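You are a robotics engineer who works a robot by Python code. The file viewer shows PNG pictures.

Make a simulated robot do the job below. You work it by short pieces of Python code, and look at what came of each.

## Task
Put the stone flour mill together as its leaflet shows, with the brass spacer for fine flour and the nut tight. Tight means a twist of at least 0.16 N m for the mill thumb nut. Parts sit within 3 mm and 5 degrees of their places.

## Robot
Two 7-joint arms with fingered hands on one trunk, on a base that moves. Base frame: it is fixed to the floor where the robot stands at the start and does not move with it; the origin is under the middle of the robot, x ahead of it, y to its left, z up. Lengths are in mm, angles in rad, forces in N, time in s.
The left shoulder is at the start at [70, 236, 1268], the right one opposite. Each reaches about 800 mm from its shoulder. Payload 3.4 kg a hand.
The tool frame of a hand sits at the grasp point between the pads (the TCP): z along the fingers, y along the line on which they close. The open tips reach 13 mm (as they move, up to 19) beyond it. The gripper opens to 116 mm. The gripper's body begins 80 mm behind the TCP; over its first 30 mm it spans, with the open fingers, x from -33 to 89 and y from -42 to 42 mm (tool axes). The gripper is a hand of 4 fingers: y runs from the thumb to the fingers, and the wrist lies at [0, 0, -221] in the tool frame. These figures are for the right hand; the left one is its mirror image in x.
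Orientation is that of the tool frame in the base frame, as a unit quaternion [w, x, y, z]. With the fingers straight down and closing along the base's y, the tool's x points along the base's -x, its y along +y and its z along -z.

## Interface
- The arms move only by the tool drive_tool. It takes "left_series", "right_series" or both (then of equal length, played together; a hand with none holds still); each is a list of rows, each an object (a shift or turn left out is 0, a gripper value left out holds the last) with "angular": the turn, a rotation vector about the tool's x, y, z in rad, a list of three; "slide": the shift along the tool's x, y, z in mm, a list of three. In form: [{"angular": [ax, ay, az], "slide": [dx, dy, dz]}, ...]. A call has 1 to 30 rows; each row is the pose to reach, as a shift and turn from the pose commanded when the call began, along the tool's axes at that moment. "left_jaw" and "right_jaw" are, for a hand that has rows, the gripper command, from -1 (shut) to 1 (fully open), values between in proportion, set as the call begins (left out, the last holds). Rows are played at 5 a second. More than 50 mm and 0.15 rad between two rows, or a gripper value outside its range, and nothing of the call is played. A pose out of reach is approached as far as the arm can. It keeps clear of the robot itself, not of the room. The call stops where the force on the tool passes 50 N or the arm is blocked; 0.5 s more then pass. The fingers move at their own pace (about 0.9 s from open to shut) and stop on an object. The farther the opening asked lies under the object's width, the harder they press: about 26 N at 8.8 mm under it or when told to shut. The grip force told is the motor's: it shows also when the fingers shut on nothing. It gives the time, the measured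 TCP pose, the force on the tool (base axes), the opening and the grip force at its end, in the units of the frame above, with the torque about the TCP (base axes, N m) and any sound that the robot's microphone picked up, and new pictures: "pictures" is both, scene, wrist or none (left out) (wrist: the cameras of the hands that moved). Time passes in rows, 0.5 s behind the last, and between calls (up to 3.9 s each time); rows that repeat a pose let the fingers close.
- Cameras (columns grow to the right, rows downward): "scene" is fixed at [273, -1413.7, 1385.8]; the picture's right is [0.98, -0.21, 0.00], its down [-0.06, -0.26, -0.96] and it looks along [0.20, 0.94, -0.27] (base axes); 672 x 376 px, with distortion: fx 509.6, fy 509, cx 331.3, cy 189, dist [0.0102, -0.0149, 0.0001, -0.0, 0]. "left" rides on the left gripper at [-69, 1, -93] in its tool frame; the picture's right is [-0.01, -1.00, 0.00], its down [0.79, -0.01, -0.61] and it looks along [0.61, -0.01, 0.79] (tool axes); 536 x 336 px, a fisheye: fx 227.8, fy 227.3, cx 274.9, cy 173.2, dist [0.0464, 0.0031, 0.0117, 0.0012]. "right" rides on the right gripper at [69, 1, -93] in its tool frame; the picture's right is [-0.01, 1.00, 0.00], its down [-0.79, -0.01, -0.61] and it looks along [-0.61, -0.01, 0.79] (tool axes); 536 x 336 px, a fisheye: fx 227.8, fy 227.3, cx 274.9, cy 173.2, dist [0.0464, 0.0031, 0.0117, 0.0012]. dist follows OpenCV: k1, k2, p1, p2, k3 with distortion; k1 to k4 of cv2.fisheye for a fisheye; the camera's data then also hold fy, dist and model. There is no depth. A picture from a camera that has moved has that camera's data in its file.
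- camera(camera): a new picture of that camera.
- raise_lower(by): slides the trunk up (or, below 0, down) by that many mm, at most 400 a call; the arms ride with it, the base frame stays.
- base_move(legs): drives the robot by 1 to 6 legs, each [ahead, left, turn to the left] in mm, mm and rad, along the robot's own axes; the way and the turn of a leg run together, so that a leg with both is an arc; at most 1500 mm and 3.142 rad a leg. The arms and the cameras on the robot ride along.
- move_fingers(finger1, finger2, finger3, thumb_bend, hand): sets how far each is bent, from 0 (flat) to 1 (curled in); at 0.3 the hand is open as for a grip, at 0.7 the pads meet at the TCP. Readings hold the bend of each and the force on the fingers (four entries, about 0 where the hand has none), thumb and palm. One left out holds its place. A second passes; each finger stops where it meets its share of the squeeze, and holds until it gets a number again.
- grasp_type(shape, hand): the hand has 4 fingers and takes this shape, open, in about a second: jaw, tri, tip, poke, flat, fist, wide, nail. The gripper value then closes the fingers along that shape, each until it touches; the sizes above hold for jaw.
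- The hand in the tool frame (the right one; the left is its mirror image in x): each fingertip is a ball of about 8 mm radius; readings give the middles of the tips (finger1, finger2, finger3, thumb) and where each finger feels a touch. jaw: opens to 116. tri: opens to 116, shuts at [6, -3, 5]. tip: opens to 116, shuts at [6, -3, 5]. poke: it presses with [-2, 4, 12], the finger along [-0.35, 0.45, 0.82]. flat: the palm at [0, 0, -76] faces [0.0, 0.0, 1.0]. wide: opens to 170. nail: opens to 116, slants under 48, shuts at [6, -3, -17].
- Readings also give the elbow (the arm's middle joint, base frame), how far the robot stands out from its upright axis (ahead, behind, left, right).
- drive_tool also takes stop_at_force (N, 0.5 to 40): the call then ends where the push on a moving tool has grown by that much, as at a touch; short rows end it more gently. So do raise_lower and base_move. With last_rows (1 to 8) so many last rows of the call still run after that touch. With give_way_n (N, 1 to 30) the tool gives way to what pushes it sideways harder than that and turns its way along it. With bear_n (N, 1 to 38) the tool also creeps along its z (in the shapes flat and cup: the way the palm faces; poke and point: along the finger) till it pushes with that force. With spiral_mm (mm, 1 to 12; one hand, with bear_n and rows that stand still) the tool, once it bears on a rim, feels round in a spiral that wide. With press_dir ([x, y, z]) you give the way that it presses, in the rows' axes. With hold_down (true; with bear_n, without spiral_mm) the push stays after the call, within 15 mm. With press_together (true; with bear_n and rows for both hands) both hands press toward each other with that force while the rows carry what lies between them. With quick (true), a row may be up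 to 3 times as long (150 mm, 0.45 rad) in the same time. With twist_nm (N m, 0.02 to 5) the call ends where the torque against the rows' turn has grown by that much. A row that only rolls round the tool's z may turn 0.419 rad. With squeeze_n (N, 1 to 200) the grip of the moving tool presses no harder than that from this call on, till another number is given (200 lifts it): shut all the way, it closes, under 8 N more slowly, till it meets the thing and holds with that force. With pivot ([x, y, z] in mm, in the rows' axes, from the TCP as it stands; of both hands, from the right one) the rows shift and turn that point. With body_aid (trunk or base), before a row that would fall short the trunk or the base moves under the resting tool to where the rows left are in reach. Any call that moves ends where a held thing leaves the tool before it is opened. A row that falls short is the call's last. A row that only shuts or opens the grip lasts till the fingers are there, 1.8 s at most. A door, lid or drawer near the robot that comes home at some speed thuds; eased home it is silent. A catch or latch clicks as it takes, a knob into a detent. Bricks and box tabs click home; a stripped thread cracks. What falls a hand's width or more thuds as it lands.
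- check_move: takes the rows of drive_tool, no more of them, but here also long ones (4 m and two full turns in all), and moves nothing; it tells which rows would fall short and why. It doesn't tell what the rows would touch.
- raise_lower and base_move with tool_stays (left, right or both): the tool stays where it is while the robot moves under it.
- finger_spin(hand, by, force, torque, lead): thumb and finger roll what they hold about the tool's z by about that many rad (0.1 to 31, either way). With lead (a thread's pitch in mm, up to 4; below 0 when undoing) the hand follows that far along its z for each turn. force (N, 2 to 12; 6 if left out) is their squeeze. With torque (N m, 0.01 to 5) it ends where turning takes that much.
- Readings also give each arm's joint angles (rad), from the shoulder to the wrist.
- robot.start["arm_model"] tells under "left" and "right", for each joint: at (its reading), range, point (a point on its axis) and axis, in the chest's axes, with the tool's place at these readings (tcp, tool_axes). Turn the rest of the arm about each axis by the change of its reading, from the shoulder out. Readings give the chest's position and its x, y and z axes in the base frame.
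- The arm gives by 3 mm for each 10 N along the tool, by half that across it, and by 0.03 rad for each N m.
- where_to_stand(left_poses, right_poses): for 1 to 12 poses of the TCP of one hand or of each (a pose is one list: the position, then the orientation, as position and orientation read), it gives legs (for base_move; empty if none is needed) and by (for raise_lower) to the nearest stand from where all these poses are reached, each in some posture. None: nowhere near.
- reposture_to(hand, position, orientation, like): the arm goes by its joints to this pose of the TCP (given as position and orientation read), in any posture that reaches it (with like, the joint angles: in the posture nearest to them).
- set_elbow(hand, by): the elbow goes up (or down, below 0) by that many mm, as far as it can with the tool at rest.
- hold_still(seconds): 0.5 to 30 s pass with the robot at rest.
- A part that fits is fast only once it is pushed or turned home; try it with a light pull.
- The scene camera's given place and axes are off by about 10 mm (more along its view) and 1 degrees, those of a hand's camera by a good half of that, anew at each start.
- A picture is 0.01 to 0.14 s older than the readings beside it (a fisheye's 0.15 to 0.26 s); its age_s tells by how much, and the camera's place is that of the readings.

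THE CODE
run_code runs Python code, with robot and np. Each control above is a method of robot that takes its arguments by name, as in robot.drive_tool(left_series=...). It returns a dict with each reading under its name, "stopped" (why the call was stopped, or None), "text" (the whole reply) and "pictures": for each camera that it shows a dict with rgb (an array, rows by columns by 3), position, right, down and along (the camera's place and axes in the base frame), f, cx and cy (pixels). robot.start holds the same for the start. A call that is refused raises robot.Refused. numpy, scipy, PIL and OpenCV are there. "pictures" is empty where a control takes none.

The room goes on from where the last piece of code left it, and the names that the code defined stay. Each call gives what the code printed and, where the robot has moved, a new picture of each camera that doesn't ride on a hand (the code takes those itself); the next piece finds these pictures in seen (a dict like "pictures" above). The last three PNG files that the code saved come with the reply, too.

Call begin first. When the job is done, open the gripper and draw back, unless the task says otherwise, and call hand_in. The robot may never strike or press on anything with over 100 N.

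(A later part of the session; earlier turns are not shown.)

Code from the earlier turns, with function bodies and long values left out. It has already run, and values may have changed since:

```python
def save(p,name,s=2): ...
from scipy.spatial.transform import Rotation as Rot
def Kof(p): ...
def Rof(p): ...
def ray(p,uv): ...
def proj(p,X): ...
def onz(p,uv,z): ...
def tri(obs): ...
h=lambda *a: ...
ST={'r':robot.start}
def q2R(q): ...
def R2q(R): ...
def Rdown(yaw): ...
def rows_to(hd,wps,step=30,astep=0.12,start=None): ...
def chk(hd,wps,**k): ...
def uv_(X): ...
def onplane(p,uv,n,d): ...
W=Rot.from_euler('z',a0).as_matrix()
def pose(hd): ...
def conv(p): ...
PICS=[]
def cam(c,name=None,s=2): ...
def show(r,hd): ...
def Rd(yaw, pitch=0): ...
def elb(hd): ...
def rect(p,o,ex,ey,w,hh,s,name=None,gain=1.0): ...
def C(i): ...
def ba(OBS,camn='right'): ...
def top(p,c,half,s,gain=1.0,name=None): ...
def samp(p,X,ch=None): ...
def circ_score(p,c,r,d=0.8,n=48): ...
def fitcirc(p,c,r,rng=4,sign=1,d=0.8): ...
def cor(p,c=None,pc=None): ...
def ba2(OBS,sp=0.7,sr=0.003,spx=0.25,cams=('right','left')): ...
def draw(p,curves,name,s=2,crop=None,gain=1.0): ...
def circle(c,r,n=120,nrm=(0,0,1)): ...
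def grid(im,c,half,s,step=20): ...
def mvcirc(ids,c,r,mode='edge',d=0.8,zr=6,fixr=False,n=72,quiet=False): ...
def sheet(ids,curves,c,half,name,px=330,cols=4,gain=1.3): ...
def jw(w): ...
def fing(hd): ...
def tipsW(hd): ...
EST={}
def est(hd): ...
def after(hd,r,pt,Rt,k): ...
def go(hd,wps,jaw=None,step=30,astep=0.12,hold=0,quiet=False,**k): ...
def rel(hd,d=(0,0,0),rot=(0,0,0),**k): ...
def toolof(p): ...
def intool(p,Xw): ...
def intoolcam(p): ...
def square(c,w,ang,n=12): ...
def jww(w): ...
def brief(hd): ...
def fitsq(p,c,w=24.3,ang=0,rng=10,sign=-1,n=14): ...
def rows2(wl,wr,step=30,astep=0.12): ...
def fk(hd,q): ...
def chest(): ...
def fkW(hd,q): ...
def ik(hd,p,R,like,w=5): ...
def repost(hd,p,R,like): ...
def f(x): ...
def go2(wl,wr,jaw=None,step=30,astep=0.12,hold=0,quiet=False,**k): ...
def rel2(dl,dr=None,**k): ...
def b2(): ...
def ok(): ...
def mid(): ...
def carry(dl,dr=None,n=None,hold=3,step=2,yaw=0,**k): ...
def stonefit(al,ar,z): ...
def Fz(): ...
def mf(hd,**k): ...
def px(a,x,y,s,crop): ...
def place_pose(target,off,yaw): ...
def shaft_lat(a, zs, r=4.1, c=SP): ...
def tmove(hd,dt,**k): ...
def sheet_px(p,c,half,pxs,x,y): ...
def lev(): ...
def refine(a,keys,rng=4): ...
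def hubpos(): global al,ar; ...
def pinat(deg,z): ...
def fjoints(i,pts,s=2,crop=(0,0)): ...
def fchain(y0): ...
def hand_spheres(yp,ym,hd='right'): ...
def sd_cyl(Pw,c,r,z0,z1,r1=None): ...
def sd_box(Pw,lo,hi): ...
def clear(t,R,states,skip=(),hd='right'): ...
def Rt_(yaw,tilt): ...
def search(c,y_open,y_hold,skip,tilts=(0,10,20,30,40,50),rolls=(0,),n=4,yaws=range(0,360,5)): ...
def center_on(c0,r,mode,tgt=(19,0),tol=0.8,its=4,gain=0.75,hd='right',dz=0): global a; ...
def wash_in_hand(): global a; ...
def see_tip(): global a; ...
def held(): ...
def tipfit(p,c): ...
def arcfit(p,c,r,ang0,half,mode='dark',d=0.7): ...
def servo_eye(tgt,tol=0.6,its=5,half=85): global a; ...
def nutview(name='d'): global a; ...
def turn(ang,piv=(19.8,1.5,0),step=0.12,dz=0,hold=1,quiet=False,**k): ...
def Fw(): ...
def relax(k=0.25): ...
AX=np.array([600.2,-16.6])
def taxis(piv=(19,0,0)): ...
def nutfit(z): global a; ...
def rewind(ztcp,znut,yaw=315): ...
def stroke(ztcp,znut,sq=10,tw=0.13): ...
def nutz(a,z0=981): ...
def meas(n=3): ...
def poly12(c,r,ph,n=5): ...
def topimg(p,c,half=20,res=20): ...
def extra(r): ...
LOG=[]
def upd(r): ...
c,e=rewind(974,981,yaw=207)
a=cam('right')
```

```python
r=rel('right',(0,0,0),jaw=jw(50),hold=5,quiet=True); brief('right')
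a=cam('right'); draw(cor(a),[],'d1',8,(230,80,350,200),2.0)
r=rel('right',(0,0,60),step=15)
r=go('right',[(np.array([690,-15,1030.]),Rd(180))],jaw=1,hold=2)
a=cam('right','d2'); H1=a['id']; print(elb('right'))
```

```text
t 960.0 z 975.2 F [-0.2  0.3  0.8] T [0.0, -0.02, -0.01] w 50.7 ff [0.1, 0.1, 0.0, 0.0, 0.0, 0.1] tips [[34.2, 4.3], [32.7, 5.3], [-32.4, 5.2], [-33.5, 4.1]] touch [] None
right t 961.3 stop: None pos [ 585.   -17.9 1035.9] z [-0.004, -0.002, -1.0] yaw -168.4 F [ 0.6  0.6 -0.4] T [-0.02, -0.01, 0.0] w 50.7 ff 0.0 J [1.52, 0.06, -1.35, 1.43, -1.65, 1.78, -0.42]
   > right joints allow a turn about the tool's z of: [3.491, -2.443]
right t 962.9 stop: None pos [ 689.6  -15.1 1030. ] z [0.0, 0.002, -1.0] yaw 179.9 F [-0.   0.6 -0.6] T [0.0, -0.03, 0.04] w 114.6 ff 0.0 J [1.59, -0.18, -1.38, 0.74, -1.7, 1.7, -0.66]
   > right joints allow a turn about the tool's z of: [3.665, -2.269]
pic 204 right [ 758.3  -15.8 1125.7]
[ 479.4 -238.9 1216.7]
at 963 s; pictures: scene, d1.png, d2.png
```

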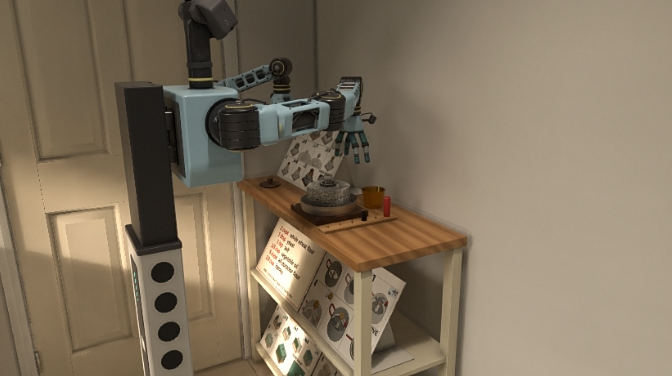

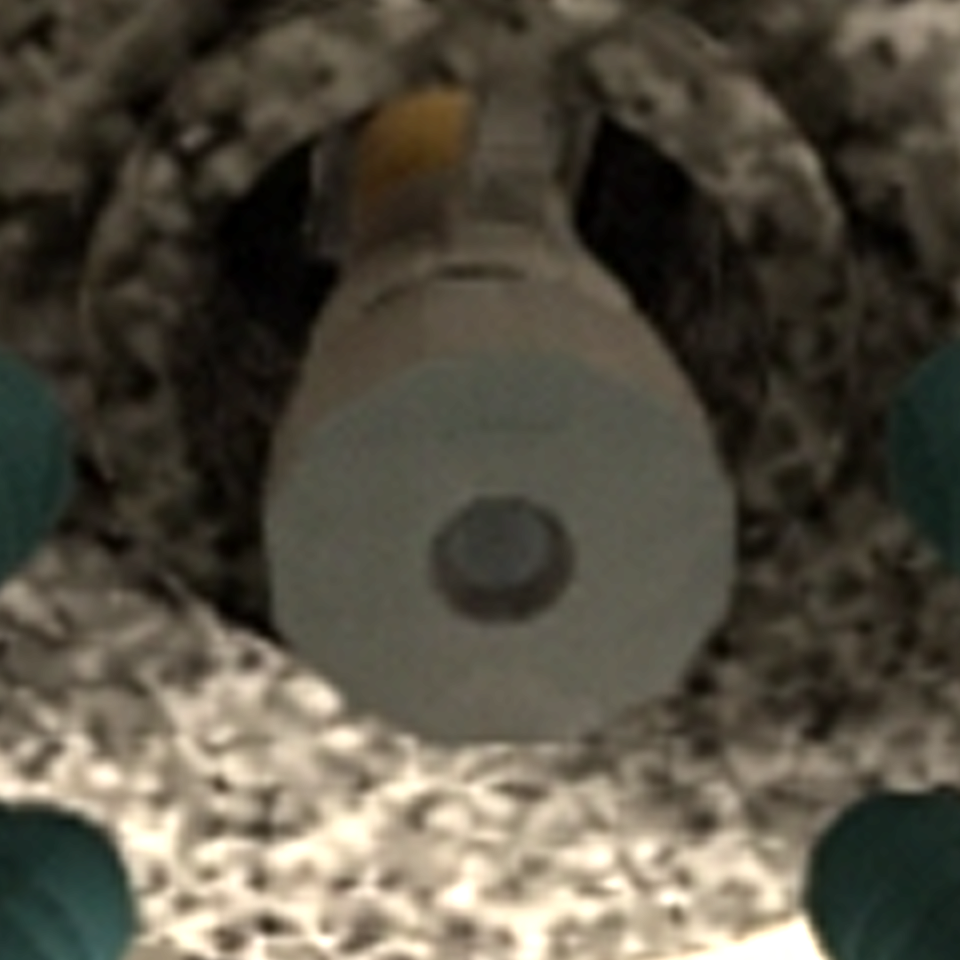

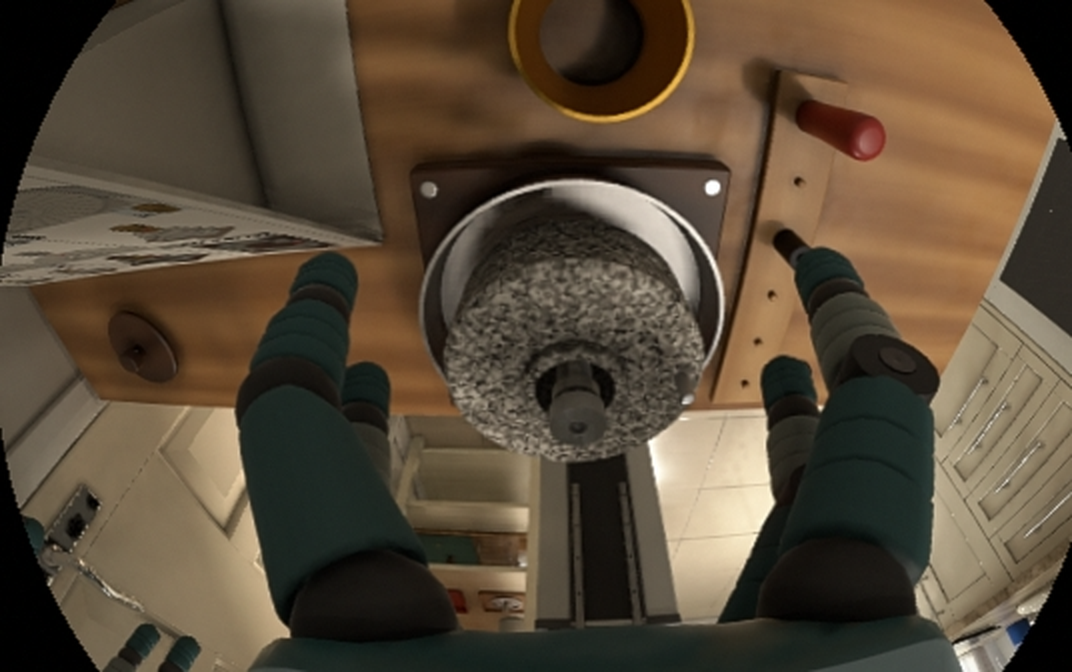

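```python
ids=[10,12,52,58,95,105,H1]
for i in ids: print(i,PICS[i]['cam'],np.round(C(i)['position'],0))
sheet(ids,[circle([752,-25,912],44,60)],np.array([752,-25,885.]),75,'d1',px=330,cols=4,gain=1.3)
```

```text
10 right [ 487. -146. 1128.]
12 right [ 653. -239. 1126.]
52 right [ 606. -170. 1066.]
58 right [ 600. -171. 1009.]
95 right [ 604. -170. 1116.]
105 right [ 605.  -88. 1091.]
204 right [ 761.  -10. 1128.]
at 963 s; pictures: d1.png
```

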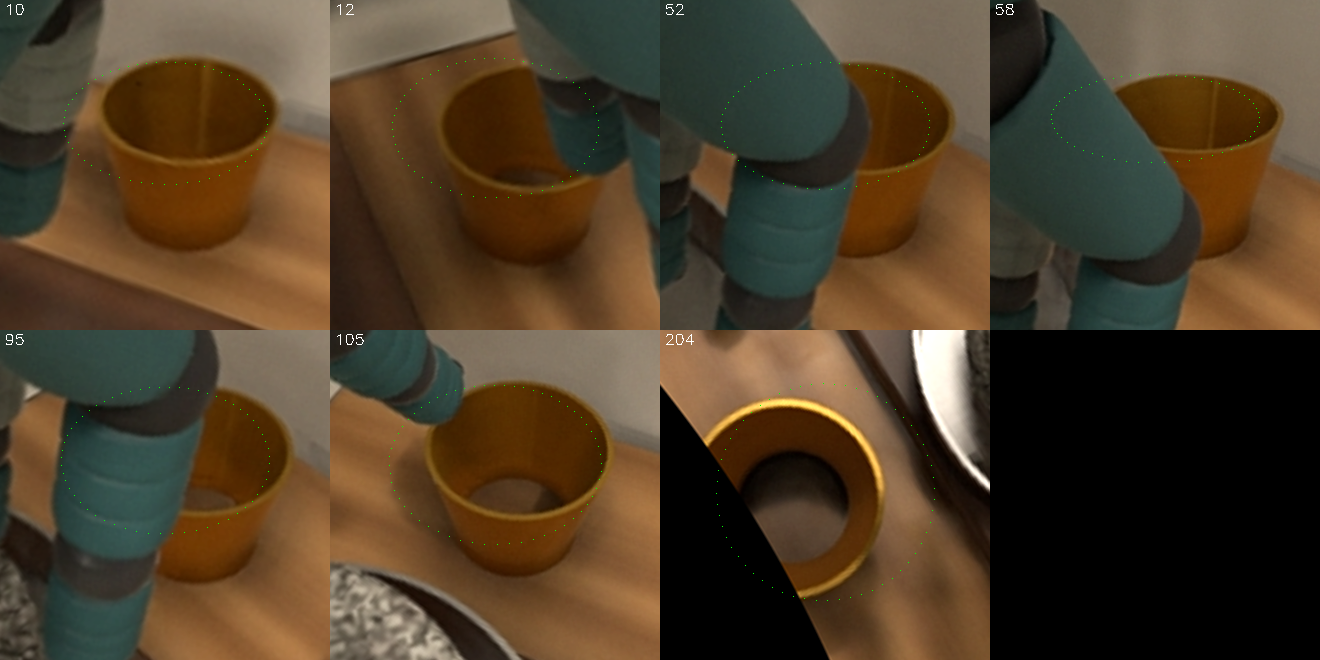

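```python
ht=mvcirc([10,105,204,58,52],[770,-25,909],40,'ridge',1.5,zr=5)
hb=mvcirc([204],[ht[0],ht[1],850],28,'edge',0.8,zr=0)
hb2=mvcirc([10,12,52,58,95,105],[ht[0],ht[1],850],31,'edge',0.8,zr=0)
sheet(ids,[circle(ht[:3],ht[3],60),circle(hb[:3],hb[3],60),circle([ht[0],ht[1],850],31,60)],np.array([ht[0],ht[1],885.]),60,'d1',px=330,cols=4,gain=1.3)
for y in (180,135,225,90,270):
    print(y); chk('right',[(np.array([ht[0],ht[1],1000.]),Rd(y)),(np.array([ht[0],ht[1],895.]),Rd(y))])
print(robot.where_to_stand(right_poses=[[float(x) for x in W@np.array([ht[0],ht[1],z])]+R2q(W@Rd(180)) for z in (895,1000)]+[[float(x) for x in W@np.array([600,-16,1060])]+R2q(W@Rd(180))])['text'])
```

```text
circ [767.7 -30.4 909.9  39.5] -0.248
circ [768.1 -30.8 850.   29.1] -0.622
circ [765.8 -31.5 850.   30.7] -0.393
180
right hand would fall short: row 1, 2 (row 1: joint 2 at its end (1 is at the shoulder); short by 53.0 mm and 0.0 rad; no clear posture reaches the last pose from here; it does with the base 100.0 mm ahead and 0.0 to the left; it does with the tool turned by [0.454, -0.244, 0.0] rad about the base axes; with body_aid the robot looks for a place from which the rows are in reach)
right fingertips at the last pose, as now bent (base frame): [[781.0, 137.0, 891.0], [744.0, 126.0, 891.0], [706.0, 252.0, 891.0], [742.0, 264.0, 892.0]]
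135
right hand would fall short: row 1, 2 (row 1: joint 2 at its end (1 is at the shoulder); short by 52.0 mm and 0.471 rad; no clear posture reaches the last pose from here; it does with the base 100.0 mm ahead and 0.0 to the left; it does with the tool turned by [0.454, -0.244, 0.0] rad about the base axes; with body_aid the robot looks for a place from which the rows are in reach)
right fingertips at the last pose, as now bent (base frame): [[729.0, 128.0, 891.0], [695.0, 146.0, 891.0], [757.0, 262.0, 891.0], [791.0, 244.0, 893.0]]
225
right hand would fall short: row 1, 2 (row 1: joint 2 at its end (1 is at the shoulder); short by 52.0 mm and 0.489 rad; no clear posture reaches the last pose from here; it does with the base 100.0 mm ahead and 0.0 to the left; it does with the tool turned by [0.454, -0.244, 0.0] rad about the base axes; with body_aid the robot looks for a place from which the rows are in reach)
right fingertips at the last pose, as now bent (base frame): [[810.0, 181.0, 892.0], [793.0, 147.0, 891.0], [676.0, 209.0, 891.0], [694.0, 243.0, 892.0]]
90
right hand would fall short: row 1, 2, 3 (row 1: joint 2 at its end (1 is at the shoulder); short by 11.0 mm and 0.175 rad; no clear posture reaches the last pose from here; it does with the base 100.0 mm ahead and 0.0 to the left; it does with the tool turned by [0.157, -0.506, 0.0] rad about the base axes; with body_aid the robot looks for a place from which the rows are in reach)
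right fingertips at the last pose, as now bent (base frame): [[686.0, 157.0, 891.0], [675.0, 194.0, 891.0], [801.0, 232.0, 892.0], [812.0, 196.0, 893.0]]
270
right hand would fall short: row 1, 2, 3 (row 1: joint 2 at its end (1 is at the shoulder); short by 11.0 mm and 0.192 rad; no clear posture reaches the last pose from here; it does with the base 100.0 mm ahead and 0.0 to the left; it does with the tool turned by [0.454, -0.244, 0.0] rad about the base axes; with body_aid the robot looks for a place from which the rows are in reach)
right fingertips at the last pose, as now bent (base frame): [[801.0, 232.0, 892.0], [812.0, 196.0, 892.0], [686.0, 157.0, 891.0], [675.0, 194.0, 892.0]]
legs: [[0.0, 75.0, 0.0], [0.0, 0.0, 0.524]]
by: 0.0
at 963 s; pictures: scene, d1.png
```

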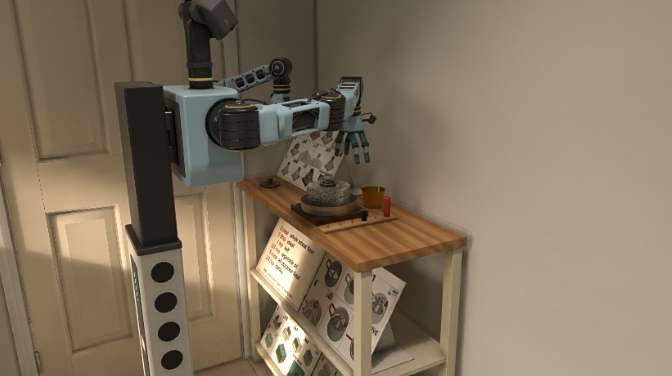

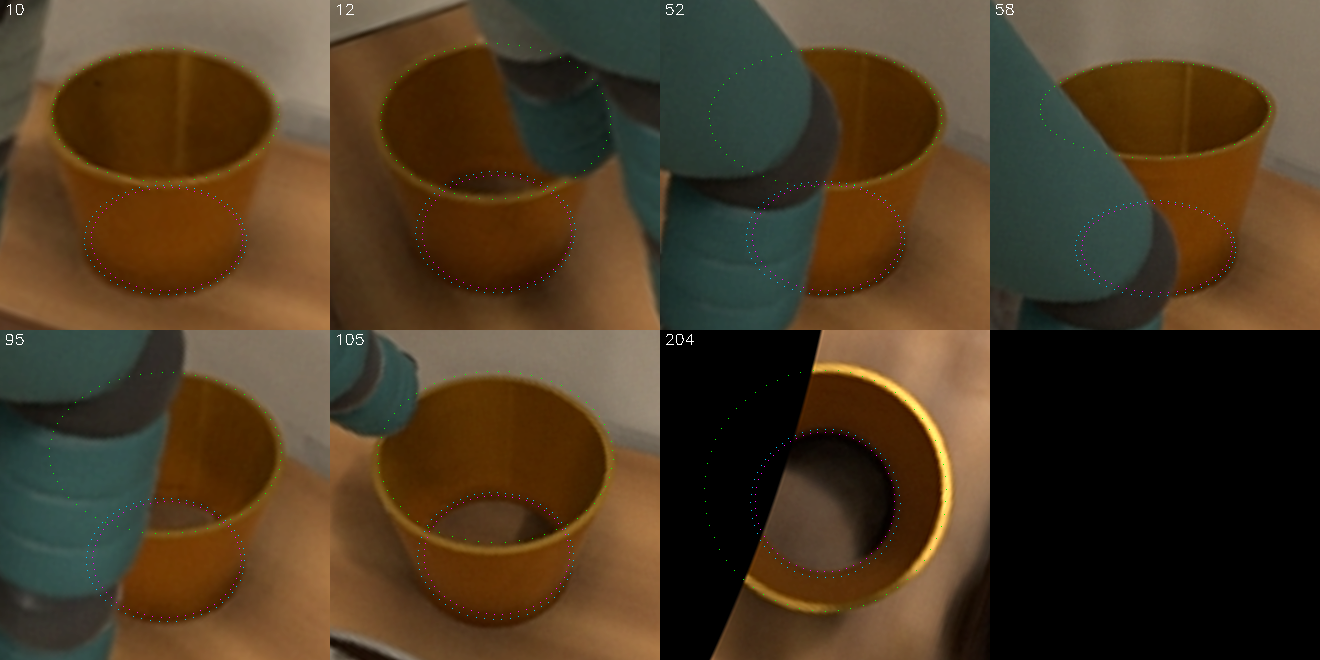

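```python
HC=np.array([767.5,-30.6])
def Rt(phi,pitch): return Rot.from_euler('z',phi,degrees=True).as_matrix()@Rd(180,pitch)
def chk2(hd,wps):
    r=robot.check_move(**{hd+'_series':rows_to(hd,wps,step=1e9,astep=1.5)}); return r['text'].split('\n')[0][:230]
for phi in (0,25):
  for pitch in (8,12,16,20):
    R=Rt(phi,pitch)
    print(phi,pitch,chk2('right',[(np.r_[HC,990.],R),(np.r_[HC,895.],R),(np.r_[HC,990.],R),(np.array([700,-25,1045.]),R),(np.array([600,-16,1045.]),R),(np.array([600,-16,990.]),R)]))
for y in (0,-20,20,90,-90):
    R=Rd(y); print('L',y,chk2('left',[(np.array([600,50,1090.]),Rd(45)),(np.r_[HC,990.],R),(np.r_[HC,895.],R)]))
```

```text
0 8 right hand would fall short: row 1, 2, 3 (row 1: joint 2 at its end (1 is at the shoulder); short by 23.0 mm and 0.035 rad; another posture of the arm reaches the last pose; with body_aid the robot looks for a place from which the
0 12 right hand would fall short: row 2 (row 2: the arm would meet the robot's body; short by 25.0 mm and 0.0 rad; another posture of the arm reaches the last pose; with body_aid the robot looks for a place from which the rows are in r
0 16 every row is in reach
0 20 every row is in reach
25 8 right hand would fall short: row 1, 2, 3 (row 1: joint 2 at its end (1 is at the shoulder); short by 17.0 mm and 0.087 rad; another posture of the arm reaches the last pose; with body_aid the robot looks for a place from which the
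25 12 every row is in reach
25 16 every row is in reach
25 20 every row is in reach
L 0 left hand would fall short: row 2, 3 (row 2: the arm would meet the other arm; short by 171.0 mm and 0.646 rad; no clear posture reaches the last pose from here; it does with the base 200.0 mm ahead and 0.0 to the left; with body_
L -20 left hand would fall short: row 2, 3 (row 2: the arm would meet the other arm; short by 171.0 mm and 0.925 rad; no clear posture reaches the last pose from here; it does with the base 200.0 mm ahead and 0.0 to the left; with body_
L 20 left hand would fall short: row 2, 3 (row 2: the arm would meet the other arm; short by 173.0 mm and 0.349 rad; no clear posture reaches the last pose from here; it does with the base 200.0 mm ahead and 0.0 to the left; with body_
L 90 left hand would fall short: row 2, 3 (row 2: the arm would meet the other arm; short by 171.0 mm and 0.646 rad; no clear posture reaches the last pose from here; it does with the base 200.0 mm ahead and 0.0 to the left; with body_
L -90 left hand would fall short: row 2, 3, 4 (row 2: the arm would meet the other arm; short by 65.0 mm and 0.733 rad; no clear posture reaches the last pose from here; it does with the base 200.0 mm ahead and 0.0 to the left; with bod
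at 963 s; pictures: scene
```

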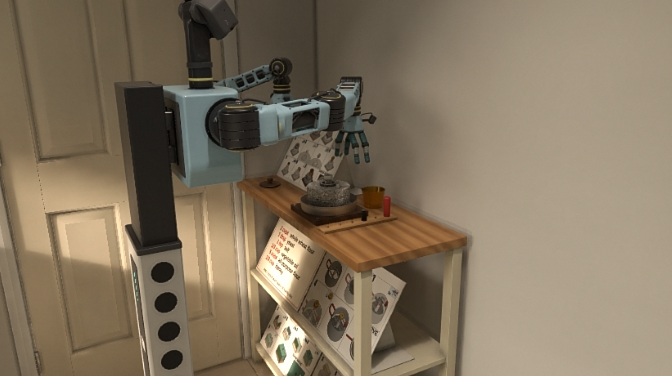

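```python
RH=Rt(25,15)
r=go('right',[(np.r_[HC,1000.],RH)],jaw=1,step=20,hold=1)
a=cam('right'); c=mvcirc([cor(a)],[HC[0],HC[1],909.9],39.5,'ridge',1.5,zr=0); cb=mvcirc([cor(a)],[HC[0],HC[1],850],28.6,'edge',0.8,zr=0)
r=go('right',[(np.r_[HC,940.],RH)],step=15,hold=2)
a=cam('right'); c=mvcirc([cor(a)],[HC[0],HC[1],909.9],39.5,'ridge',1.5,zr=0); cb=mvcirc([cor(a)],[HC[0],HC[1],850],28.6,'edge',0.8,zr=0)
print(toolof(a)[0], elb('right'))
draw(cor(a),[circle(c[:3],c[3],60),circle(cb[:3],cb[3],60)],'d1',2)
```

```text
right t 964.4 stop: None pos [ 766.2  -33.1 1000.9] z [0.241, 0.108, -0.965] yaw -155.2 F [-0.6  0.4 -0.4] T [0.02, 0.0, -0.01] w 114.6 ff 0.1 J [1.53, -0.08, -1.44, 0.77, -1.8, 1.39, -1.16]
   > right joints allow a turn about the tool's z of: [4.189, -1.745]
circ [768.9 -28.9 909.9  38.8] -0.571
circ [769.  -28.8 850.   28.8] -0.592
right t 965.8 stop: None pos [767.3 -31.4 940.5] z [0.241, 0.11, -0.964] yaw -155.2 F [ 1.3 -0.5  0.1] T [0.03, -0.02, -0.03] w 114.6 ff 0.1 J [1.44, -0.1, -1.49, 0.72, -1.83, 1.28, -1.17]
   > right joints allow a turn about the tool's z of: [4.189, -1.745]
circ [766.  -28.7 909.9  38. ] -0.656
circ [765.2 -29.3 850.   28.2] -0.694
[766.  -30.7 940.3] [ 484.7 -259.2 1172.6]
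at 966 s; pictures: scene, d1.png
```

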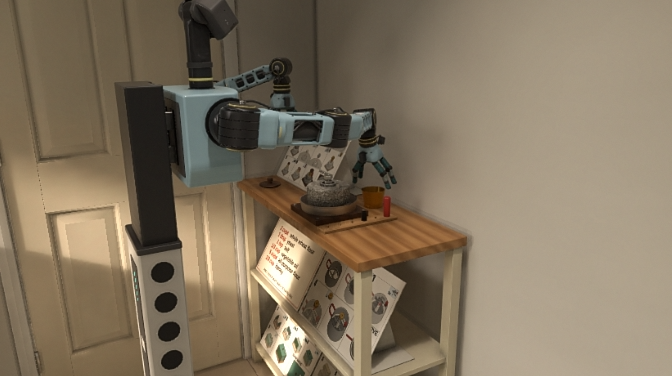

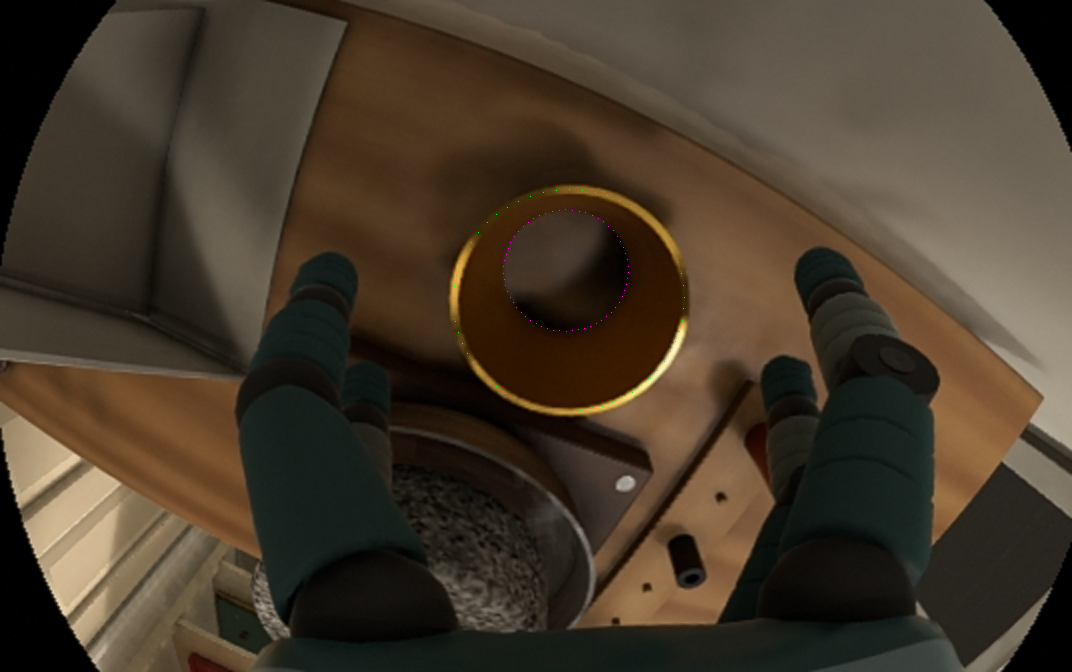

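```python
hc=np.array([766.3,-29.0])
off=RH@np.array([0,0,4.5])
r=go('right',[(np.r_[hc,891.]-off,RH)],step=10,hold=2,jaw=jw(104))
for it in range(3):
    a=cam('right'); c=mvcirc([cor(a)],[hc[0],hc[1],909],38.7,'ridge',1.2,zr=0,quiet=True); cb=mvcirc([cor(a)],[hc[0],hc[1],850],28.4,'edge',0.8,zr=0,quiet=True)
    mid=c[:3]+(cb[:3]-c[:3])*18/59; e=intool(a,mid); print(c,cb,e)
    if np.hypot(e[0],e[1])<1.0: break
    d=RH@np.array([e[0],e[1],0]); d[2]=0
    rel('right',d*0.7,hold=2,quiet=True)
draw(cor(a),[circle(c[:3],c[3],60),circle(cb[:3],cb[3],60)],'d1',2); brief('right')
```

```text
right t 967.3 stop: None pos [765.  -28.1 897. ] z [0.241, 0.11, -0.964] yaw -155.2 F [ 0.8 -0.2 -0.2] T [-0.05, 0.01, 0.01] w 105.1 ff 0.0 J [1.36, -0.13, -1.52, 0.66, -1.86, 1.2, -1.18]
   > right joints allow a turn about the tool's z of: [4.189, -1.745]
[767.1 -31.4 909.   40.1] [765.8 -30.4 850.   28.6] [-0.5  2.7  7.2]
[766.2 -31.4 909.   41.2] [765.8 -30.7 850.   28.8] [-0.9  0.9  5.8]
[766.9 -31.9 909.   40.9] [766.  -30.6 850.   28.9] [-0.5  0.2  6.2]
t 968.7 z 897.0 F [-0.2  0.1  0.1] T [0.01, -0.0, 0.01] w 105.1 ff [0.1, 0.0, 0.0, 0.0, 0.0, 0.0] tips [[59.3, 5.8], [60.1, 5.3], [-60.7, 5.2], [-60.2, 4.6]] touch [] None
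at 969 s; pictures: scene, d1.png
```

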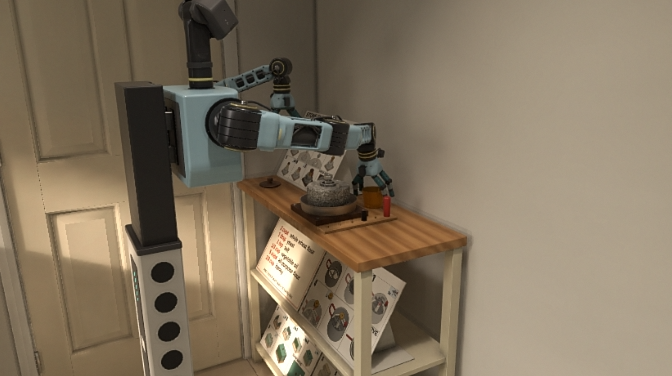

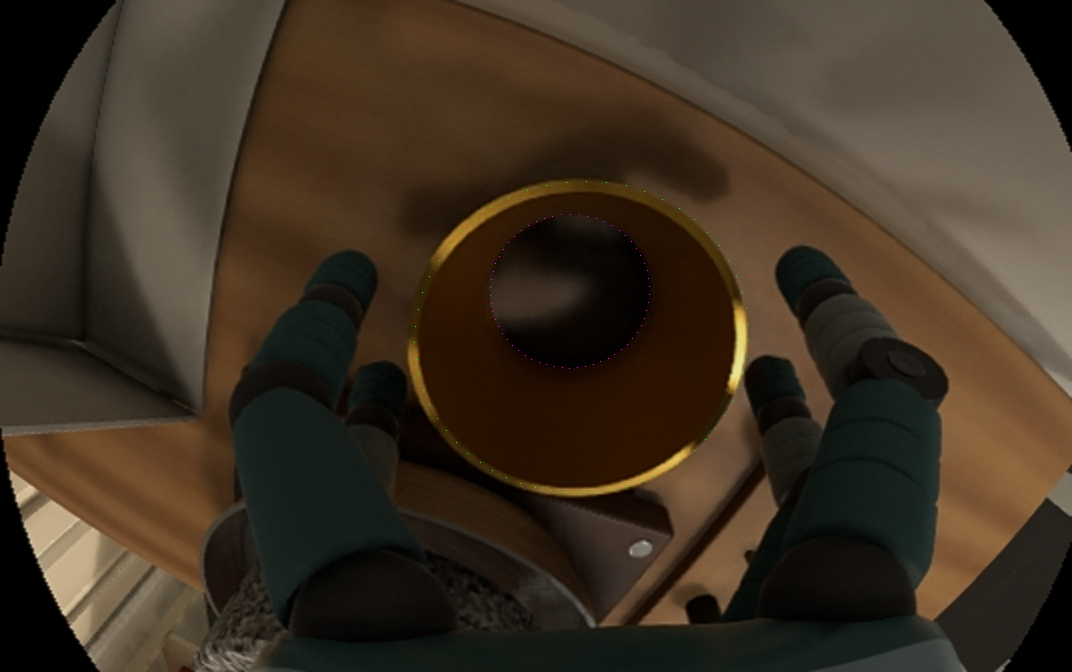

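```python
A0=a
r=rel('right',(0,0,0),jaw=-1,squeeze_n=8,hold=12,quiet=True); brief('right'); fing('right')
A1=cam('right')
r=rel('right',(0,0,25),step=6,hold=1,quiet=True); brief('right')
a=cam('right','d1')
```

```text
t 973.5 z 896.8 F [ 0.8  0.5 -0.4] T [0.04, -0.02, 0.01] w 61.4 ff [7.7, 6.3, 7.2, 0.0, 7.1, 0.0] tips [[40.9, 4.4], [38.0, 4.4], [-37.2, 4.5], [-39.5, 4.4]] touch [[37.1, -4.5], [33.2, 4.6], [-32.4, 4.4], [-35.8, -4.3]] None
bend [0.47, 0.49, 0.5, 0.48] ff [7.7, 6.3, 7.2, 0.0, 7.1, 0.0] tips [[19.0, 40.9, 4.4], [-19.3, 38.0, 4.4], [-19.3, -37.2, 4.5], [19.6, -39.5, 4.4]] {'right_touch': [[17.1, 37.1, -4.5], [-15.5, 33.2, 4.6], [-16.8, -32.4, 4.4], [17.4, -35.8, -4.3]]}
t 975.0 z 922.7 F [-0.2 -0.  -0.2] T [-0.01, 0.01, 0.0] w 61.4 ff [7.7, 6.5, 7.1, 0.0, 6.9, 0.0] tips [[40.9, 4.4], [38.0, 4.4], [-37.2, 4.5], [-39.5, 4.4]] touch [[36.8, -5.7], [33.5, 3.9], [-31.6, 3.7], [-35.8, -3.6]] None
pic 211 right [ 802.3  -14.8 1029.8]
at 975 s; pictures: scene, d1.png
```

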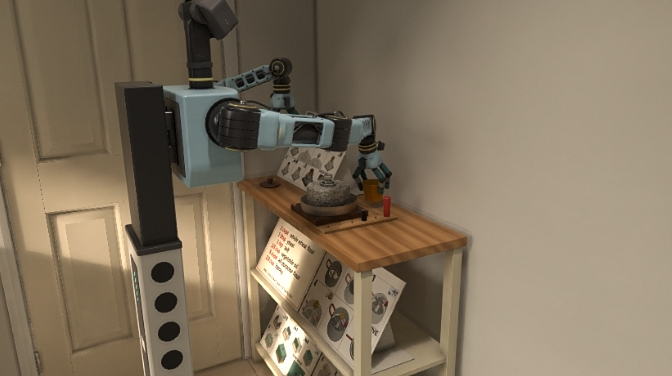

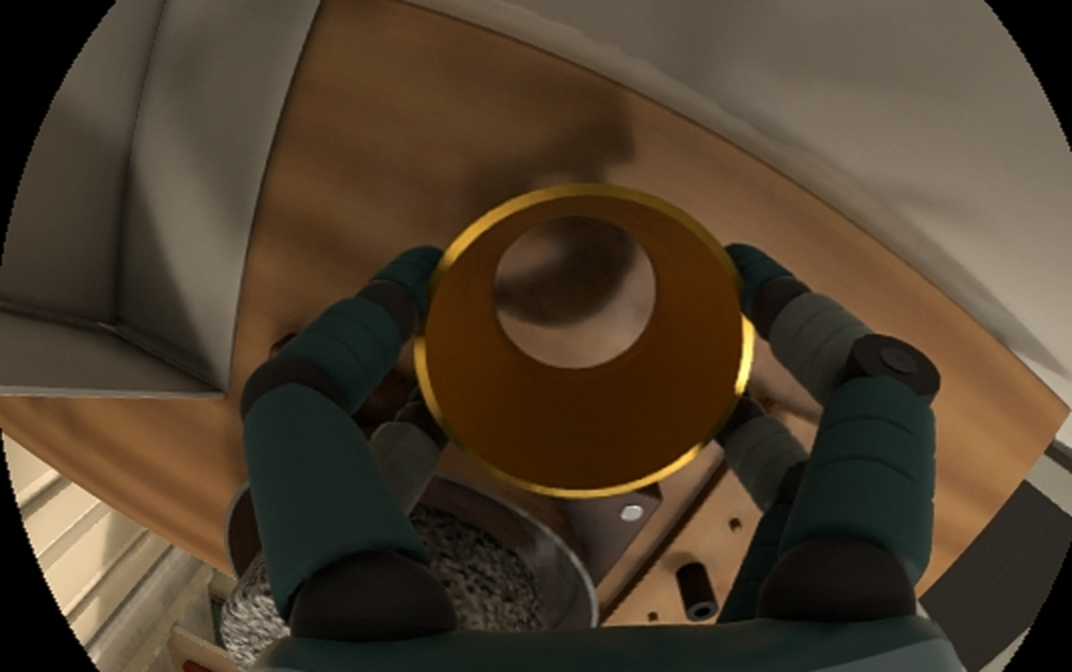

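```python
p0=est('right')[0]
r=go('right',[(np.r_[p0[:2],990.],RH),(np.array([700,-25,1046.]),RH),(np.r_[np.array(AX[:2])-off[:2],1046.],RH)],step=14,hold=2); brief('right')
a=cam('right'); p=cor(a); t,R=toolof(a)
zb=t[2]-47
cb=mvcirc([p],[t[0]+1,t[1],zb],28.7,'edge',0.8,zr=0); ct=mvcirc([p],[t[0]+1,t[1],zb+59],41.2,'edge',0.5,zr=0)
cn=mvcirc([p],[AX[0],AX[1],981],13.9,'edge',0.6,zr=0,fixr=True)
draw(p,[circle(cb[:3],cb[3],60),circle(ct[:3],ct[3],60),circle(cn[:3],13.9,40),circle([cn[0],cn[1],954.6],26.5,60)],'d1',4,(170,60,410,280),1.6)
```

```text
right t 979.4 stop: None pos [ 597.3  -18.  1045.7] z [0.233, 0.108, -0.967] yaw -154.7 F [ 0.   0.  -0.4] T [-0.01, -0.01, 0.04] w 61.1 ff 7.8 J [1.6, 0.2, -1.43, 1.68, -1.76, 1.58, -0.54]
   > right joints allow a turn about the tool's z of: [3.665, -2.443]
t 979.4 z 1045.7 F [ 0.   0.  -0.4] T [-0.01, -0.01, 0.04] w 61.1 ff [7.6, 6.6, 7.4, 0.0, 7.1, 0.1] tips [[40.9, 4.4], [38.0, 4.4], [-37.2, 4.5], [-39.5, 4.4]] touch [[37.2, -4.7], [32.5, 3.8], [-31.8, 4.4], [-35.6, -3.2]] None
circ [ 597.3  -20.3 1000.3   28.9] -0.713
circ [ 597.8  -20.8 1059.3   41.6] -0.941
circ [598.1 -17.7 981.   13.9] -0.718
at 979 s; pictures: scene, d1.png
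```

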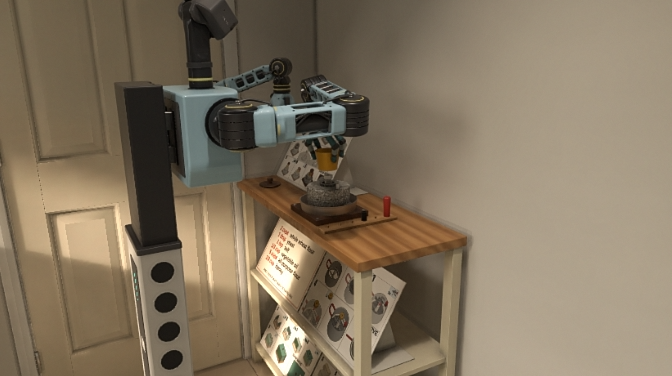

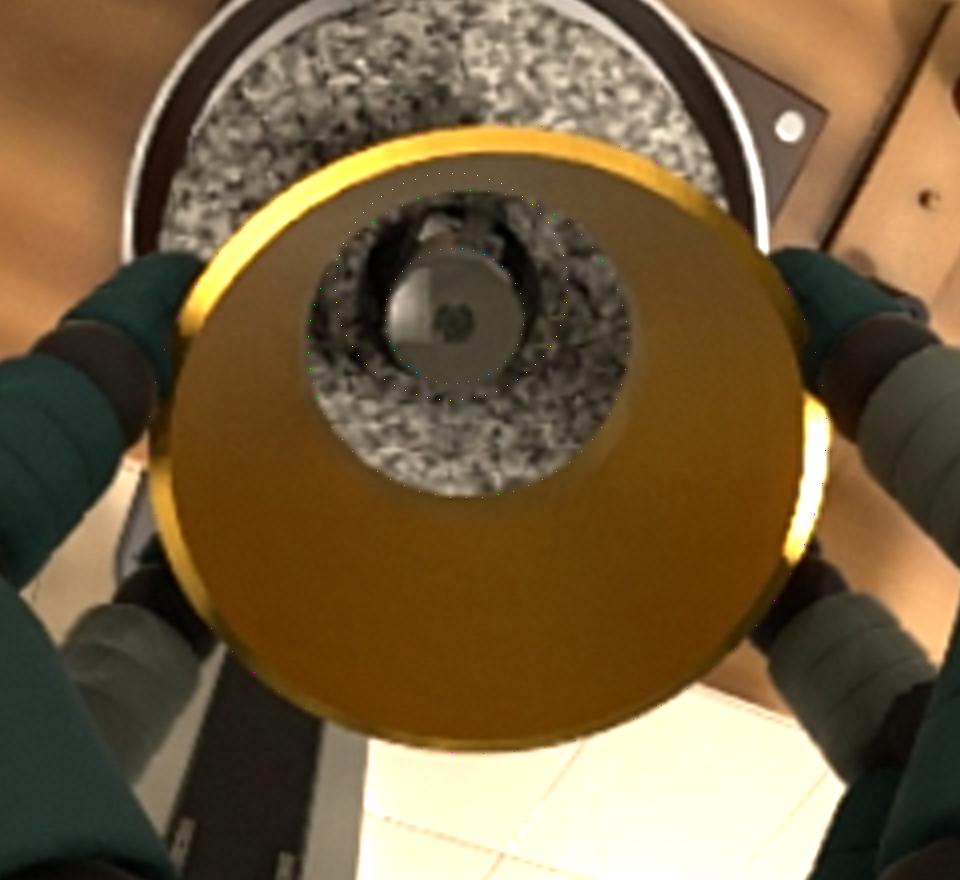

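```python
def hopview(name=None):
    global a
    a=cam('right'); p=cor(a); t,R=toolof(a); zb=t[2]-47
    cb=mvcirc([p],[t[0]+1,t[1]-1,zb],28.8,'edge',0.8,zr=0,quiet=True); ct=mvcirc([p],[t[0]+1,t[1]-1,zb+59],41.5,'edge',0.5,zr=0,quiet=True)
    cn=mvcirc([p],[AX[0],AX[1],981],13.9,'edge',0.6,zr=0,fixr=True,quiet=True)
    print('foot',cb,'rim',ct,'nut',cn,'err',cn[:2]-cb[:2])
    if name: draw(p,[circle(cb[:3],cb[3],60),circle(ct[:3],ct[3],60),circle(cn[:3],13.9,40),circle([cn[0],cn[1],954.6],26.5,60),circle([cn[0],cn[1],954.6],20.3,60)],name,7,(225,85,350,205),1.8)
    return cn[:2]-cb[:2],zb
r=rel('right',(0.8,2.6,-12),step=6,hold=2,quiet=True)
e,zb=hopview()
r=rel('right',(e[0]*0.7,e[1]*0.7,961-zb),step=6,hold=2,quiet=True,stop_at_force=3); brief('right')
for it in range(4):
    e,zb=hopview('d1')
    if np.linalg.norm(e)<0.7: break
    rel('right',(e[0]*0.7,e[1]*0.7,0),hold=2,quiet=True)
brief('right')
```

```text
foot [599.6 -16.2 986.4  28.7] rim [ 599.9  -16.7 1045.4   41.6] nut [603.4 -16.6 981.   13.9] err [ 3.8 -0.4]
t 982.8 z 1008.4 F [-0.2  0.9 -0.5] T [0.02, -0.02, -0.01] w 61.0 ff [7.7, 6.6, 7.4, 0.0, 7.0, 0.0] tips [[40.9, 4.4], [38.0, 4.4], [-37.2, 4.5], [-39.5, 4.4]] touch [[37.0, -3.4], [33.8, 4.0], [-31.3, 4.6], [-34.2, -3.1]] None
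foot [603.4 -12.6 962.2  27. ] rim [ 603.6  -15.  1021.2   41.6] nut [602.4 -16.1 981.   13.9] err [-0.9 -3.5]
foot [602.2 -15.8 962.4  26.7] rim [ 602.6  -18.9 1021.4   41.6] nut [600.2 -18.5 981.   13.9] err [-2.  -2.7]
foot [601.  -19.4 963.   28.8] rim [ 600.9  -19.7 1022.    41.6] nut [600.  -17.5 981.   13.9] err [-1.1  1.9]
foot [600.8 -16.  961.2  26.8] rim [ 601.2  -18.9 1020.2   41.6] nut [601.5 -16.8 981.   13.9] err [ 0.7 -0.8]
t 985.6 z 1008.4 F [ 0.3  0.1 -1.2] T [-0.01, -0.01, -0.03] w 61.0 ff [7.6, 6.5, 7.3, 0.0, 7.1, 0.0] tips [[40.9, 4.4], [38.0, 4.4], [-37.2, 4.5], [-39.5, 4.4]] touch [[37.0, -4.3], [32.6, 4.3], [-31.9, 4.1], [-35.3, -3.3]] None
at 986 s; pictures: scene, d1.png
```

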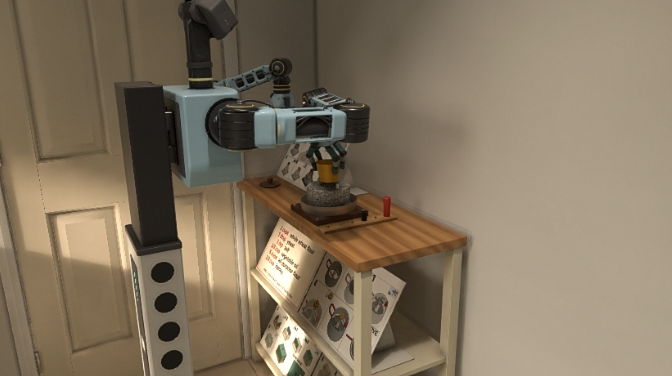

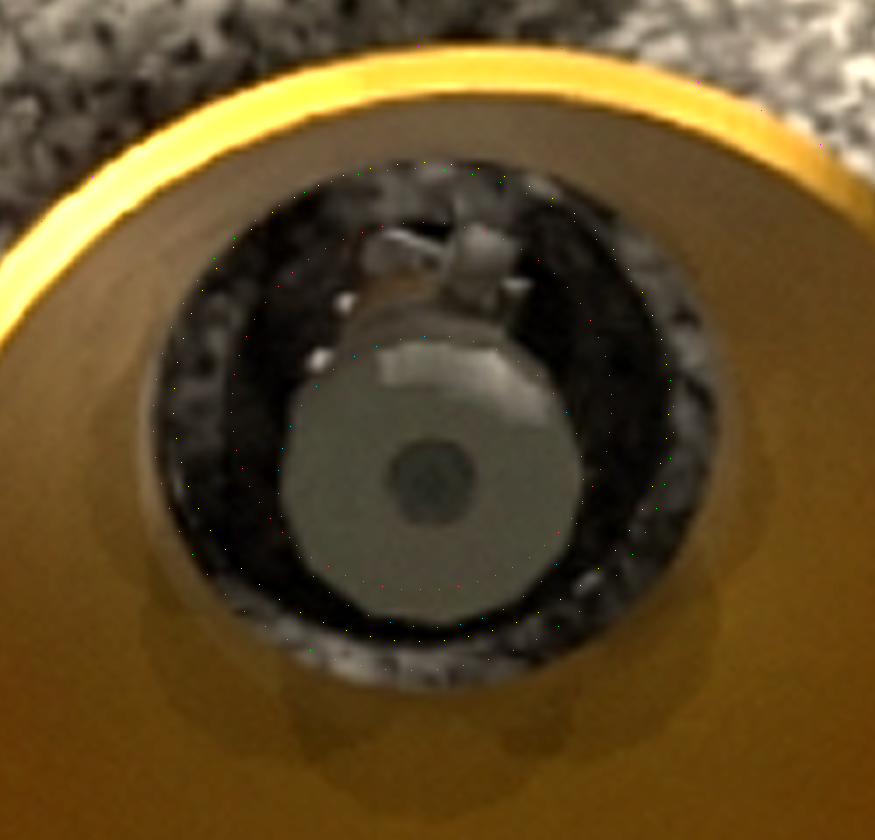

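```python
def hopview(name=None):
    global a
    a=cam('right'); p=cor(a); t,R=toolof(a); zb=t[2]-47
    ct=mvcirc([p],[t[0]+1,t[1]-1,zb+59],41.5,'edge',0.5,zr=0,quiet=True); cb=np.array([ct[0]-0.35,ct[1]+0.45,zb])
    cn=mvcirc([p],[AX[0],AX[1],981],13.9,'edge',0.6,zr=0,fixr=True,quiet=True)
    print('foot',cb,'rim',ct,'nut',cn,'err',cn[:2]-cb[:2])
    if name: draw(p,[circle(cb[:3],28.8,60),circle(ct[:3],ct[3],60),circle(cn[:3],13.9,40),circle([cn[0],cn[1],954.6],26.5,60),circle([cn[0],cn[1],954.6],20.3,60)],name,7,(225,85,350,205),1.8)
    return cn[:2]-cb[:2],zb
for it in range(5):
    e,zb=hopview('d1')
    if np.linalg.norm(e)<0.7: break
    rel('right',(e[0]*0.6,e[1]*0.6,0),hold=2,quiet=True)
r=rel('right',(0,0,-18),step=1.2,hold=1,quiet=True,stop_at_force=2.5); brief('right')
e,zb=hopview('d2')
```

```text
foot [600.2 -17.6 961.9] rim [ 600.6  -18.1 1020.9   41.6] nut [600.4 -16.8 981.   13.9] err [0.2 0.8]
foot [600.2 -17.6 961.9] rim [ 600.6  -18.1 1020.9   41.6] nut [600.2 -16.9 981.   13.9] err [-0.   0.8]
foot [600.6 -17.  962. ] rim [ 600.9  -17.4 1021.    41.6] nut [600.8 -16.7 981.   13.9] err [0.2 0.3]
   !! ["stopped in row 16 (right hand): the force on the tool changed by as much as was asked; the commanded pose now lies on the row's line, as far along as the tool got"]
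t 991.0 z 992.4 F [-2.4 -0.8 -1.2] T [-0.04, 0.04, 0.0] w 60.5 ff [7.8, 7.0, 7.7, 0.0, 7.3, 0.0] tips [[40.9, 4.4], [38.1, 4.0], [-37.2, 4.5], [-39.5, 4.4]] touch [[36.8, -4.8], [32.7, 3.8], [-31.6, 3.5], [-34.8, -3.8]] stopped in row 16 (right hand): the force on the tool changed by as much as was asked; the commanded pose now lies on the row's line, as far along as the tool got
foot [600.9 -17.6 946.1] rim [ 601.2  -18.1 1005.1   41.9] nut [601.3 -17.4 981.   13.9] err [0.4 0.2]
at 991 s; pictures: scene, d1.png, d2.png
```

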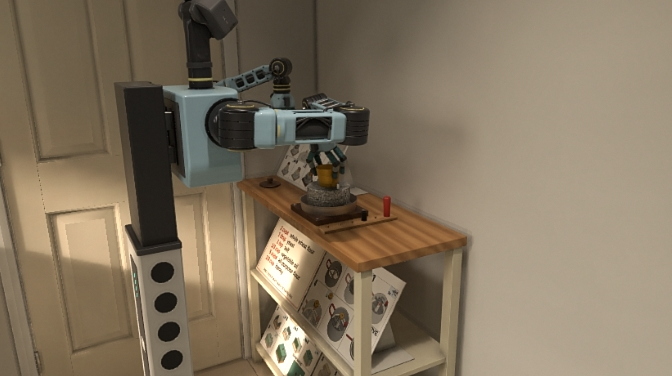

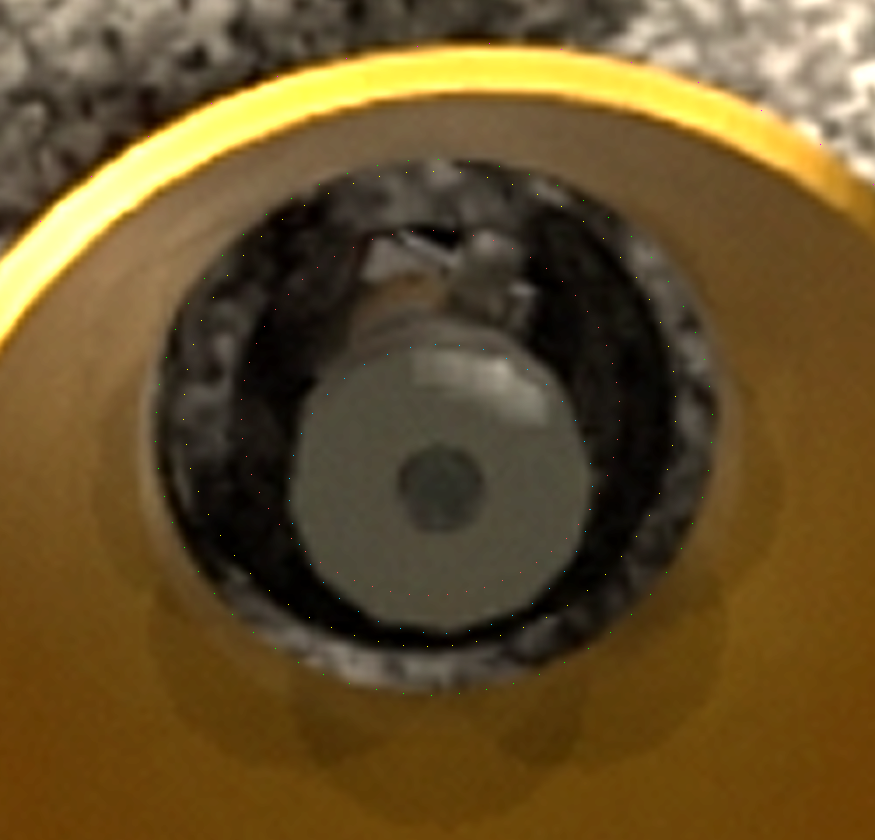

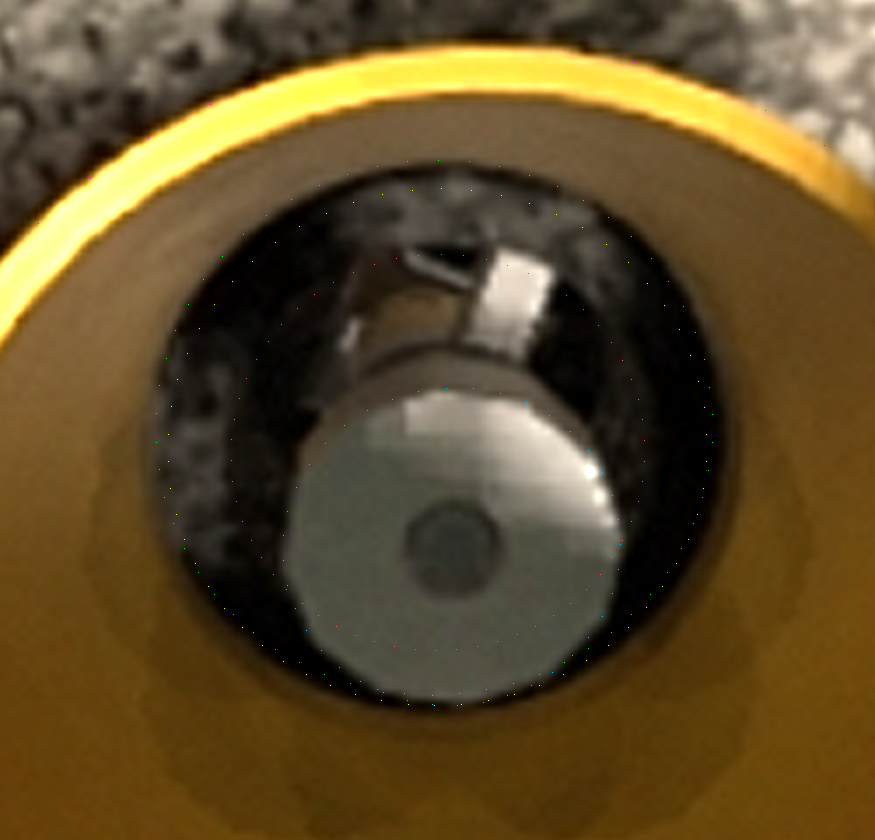

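```python
def mF(hd='right',s=0.6):
    r=upd(robot.hold_still(seconds=s)); return (W.T@np.array(r[hd+'_mean force'])).round(2)
print(mF())
for k in range(8):
    r=rel('right',(0,0,-1.0),hold=1,quiet=True); f=mF(); print(k,pose('right')[0].round(1),f)
    if f[2]>3: break
e,zb=hopview('d2'); brief('right')
```

```text
[-1.9 -1.1 -1.2]
0 [600.1 -16.1 992.2] [-0.4 -1.3  1.1]
1 [599.2 -16.9 991.4] [1.4 0.2 3.7]
foot [600.4 -16.8 944. ] rim [ 600.8  -17.3 1003.    42. ] nut [601.8 -16.2 981.   13.9] err [1.3 0.7]
t 994.9 z 991.4 F [ 1.5 -0.3  4.6] T [-0.06, 0.03, 0.01] w 60.6 ff [8.2, 6.4, 6.7, 0.0, 7.3, 0.0] tips [[40.9, 4.4], [38.1, 4.0], [-37.2, 4.5], [-39.5, 4.4]] touch [[37.2, -4.5], [33.3, 3.1], [-31.3, 3.7], [-35.5, -2.6]] None
at 995 s; pictures: scene, d2.png
```

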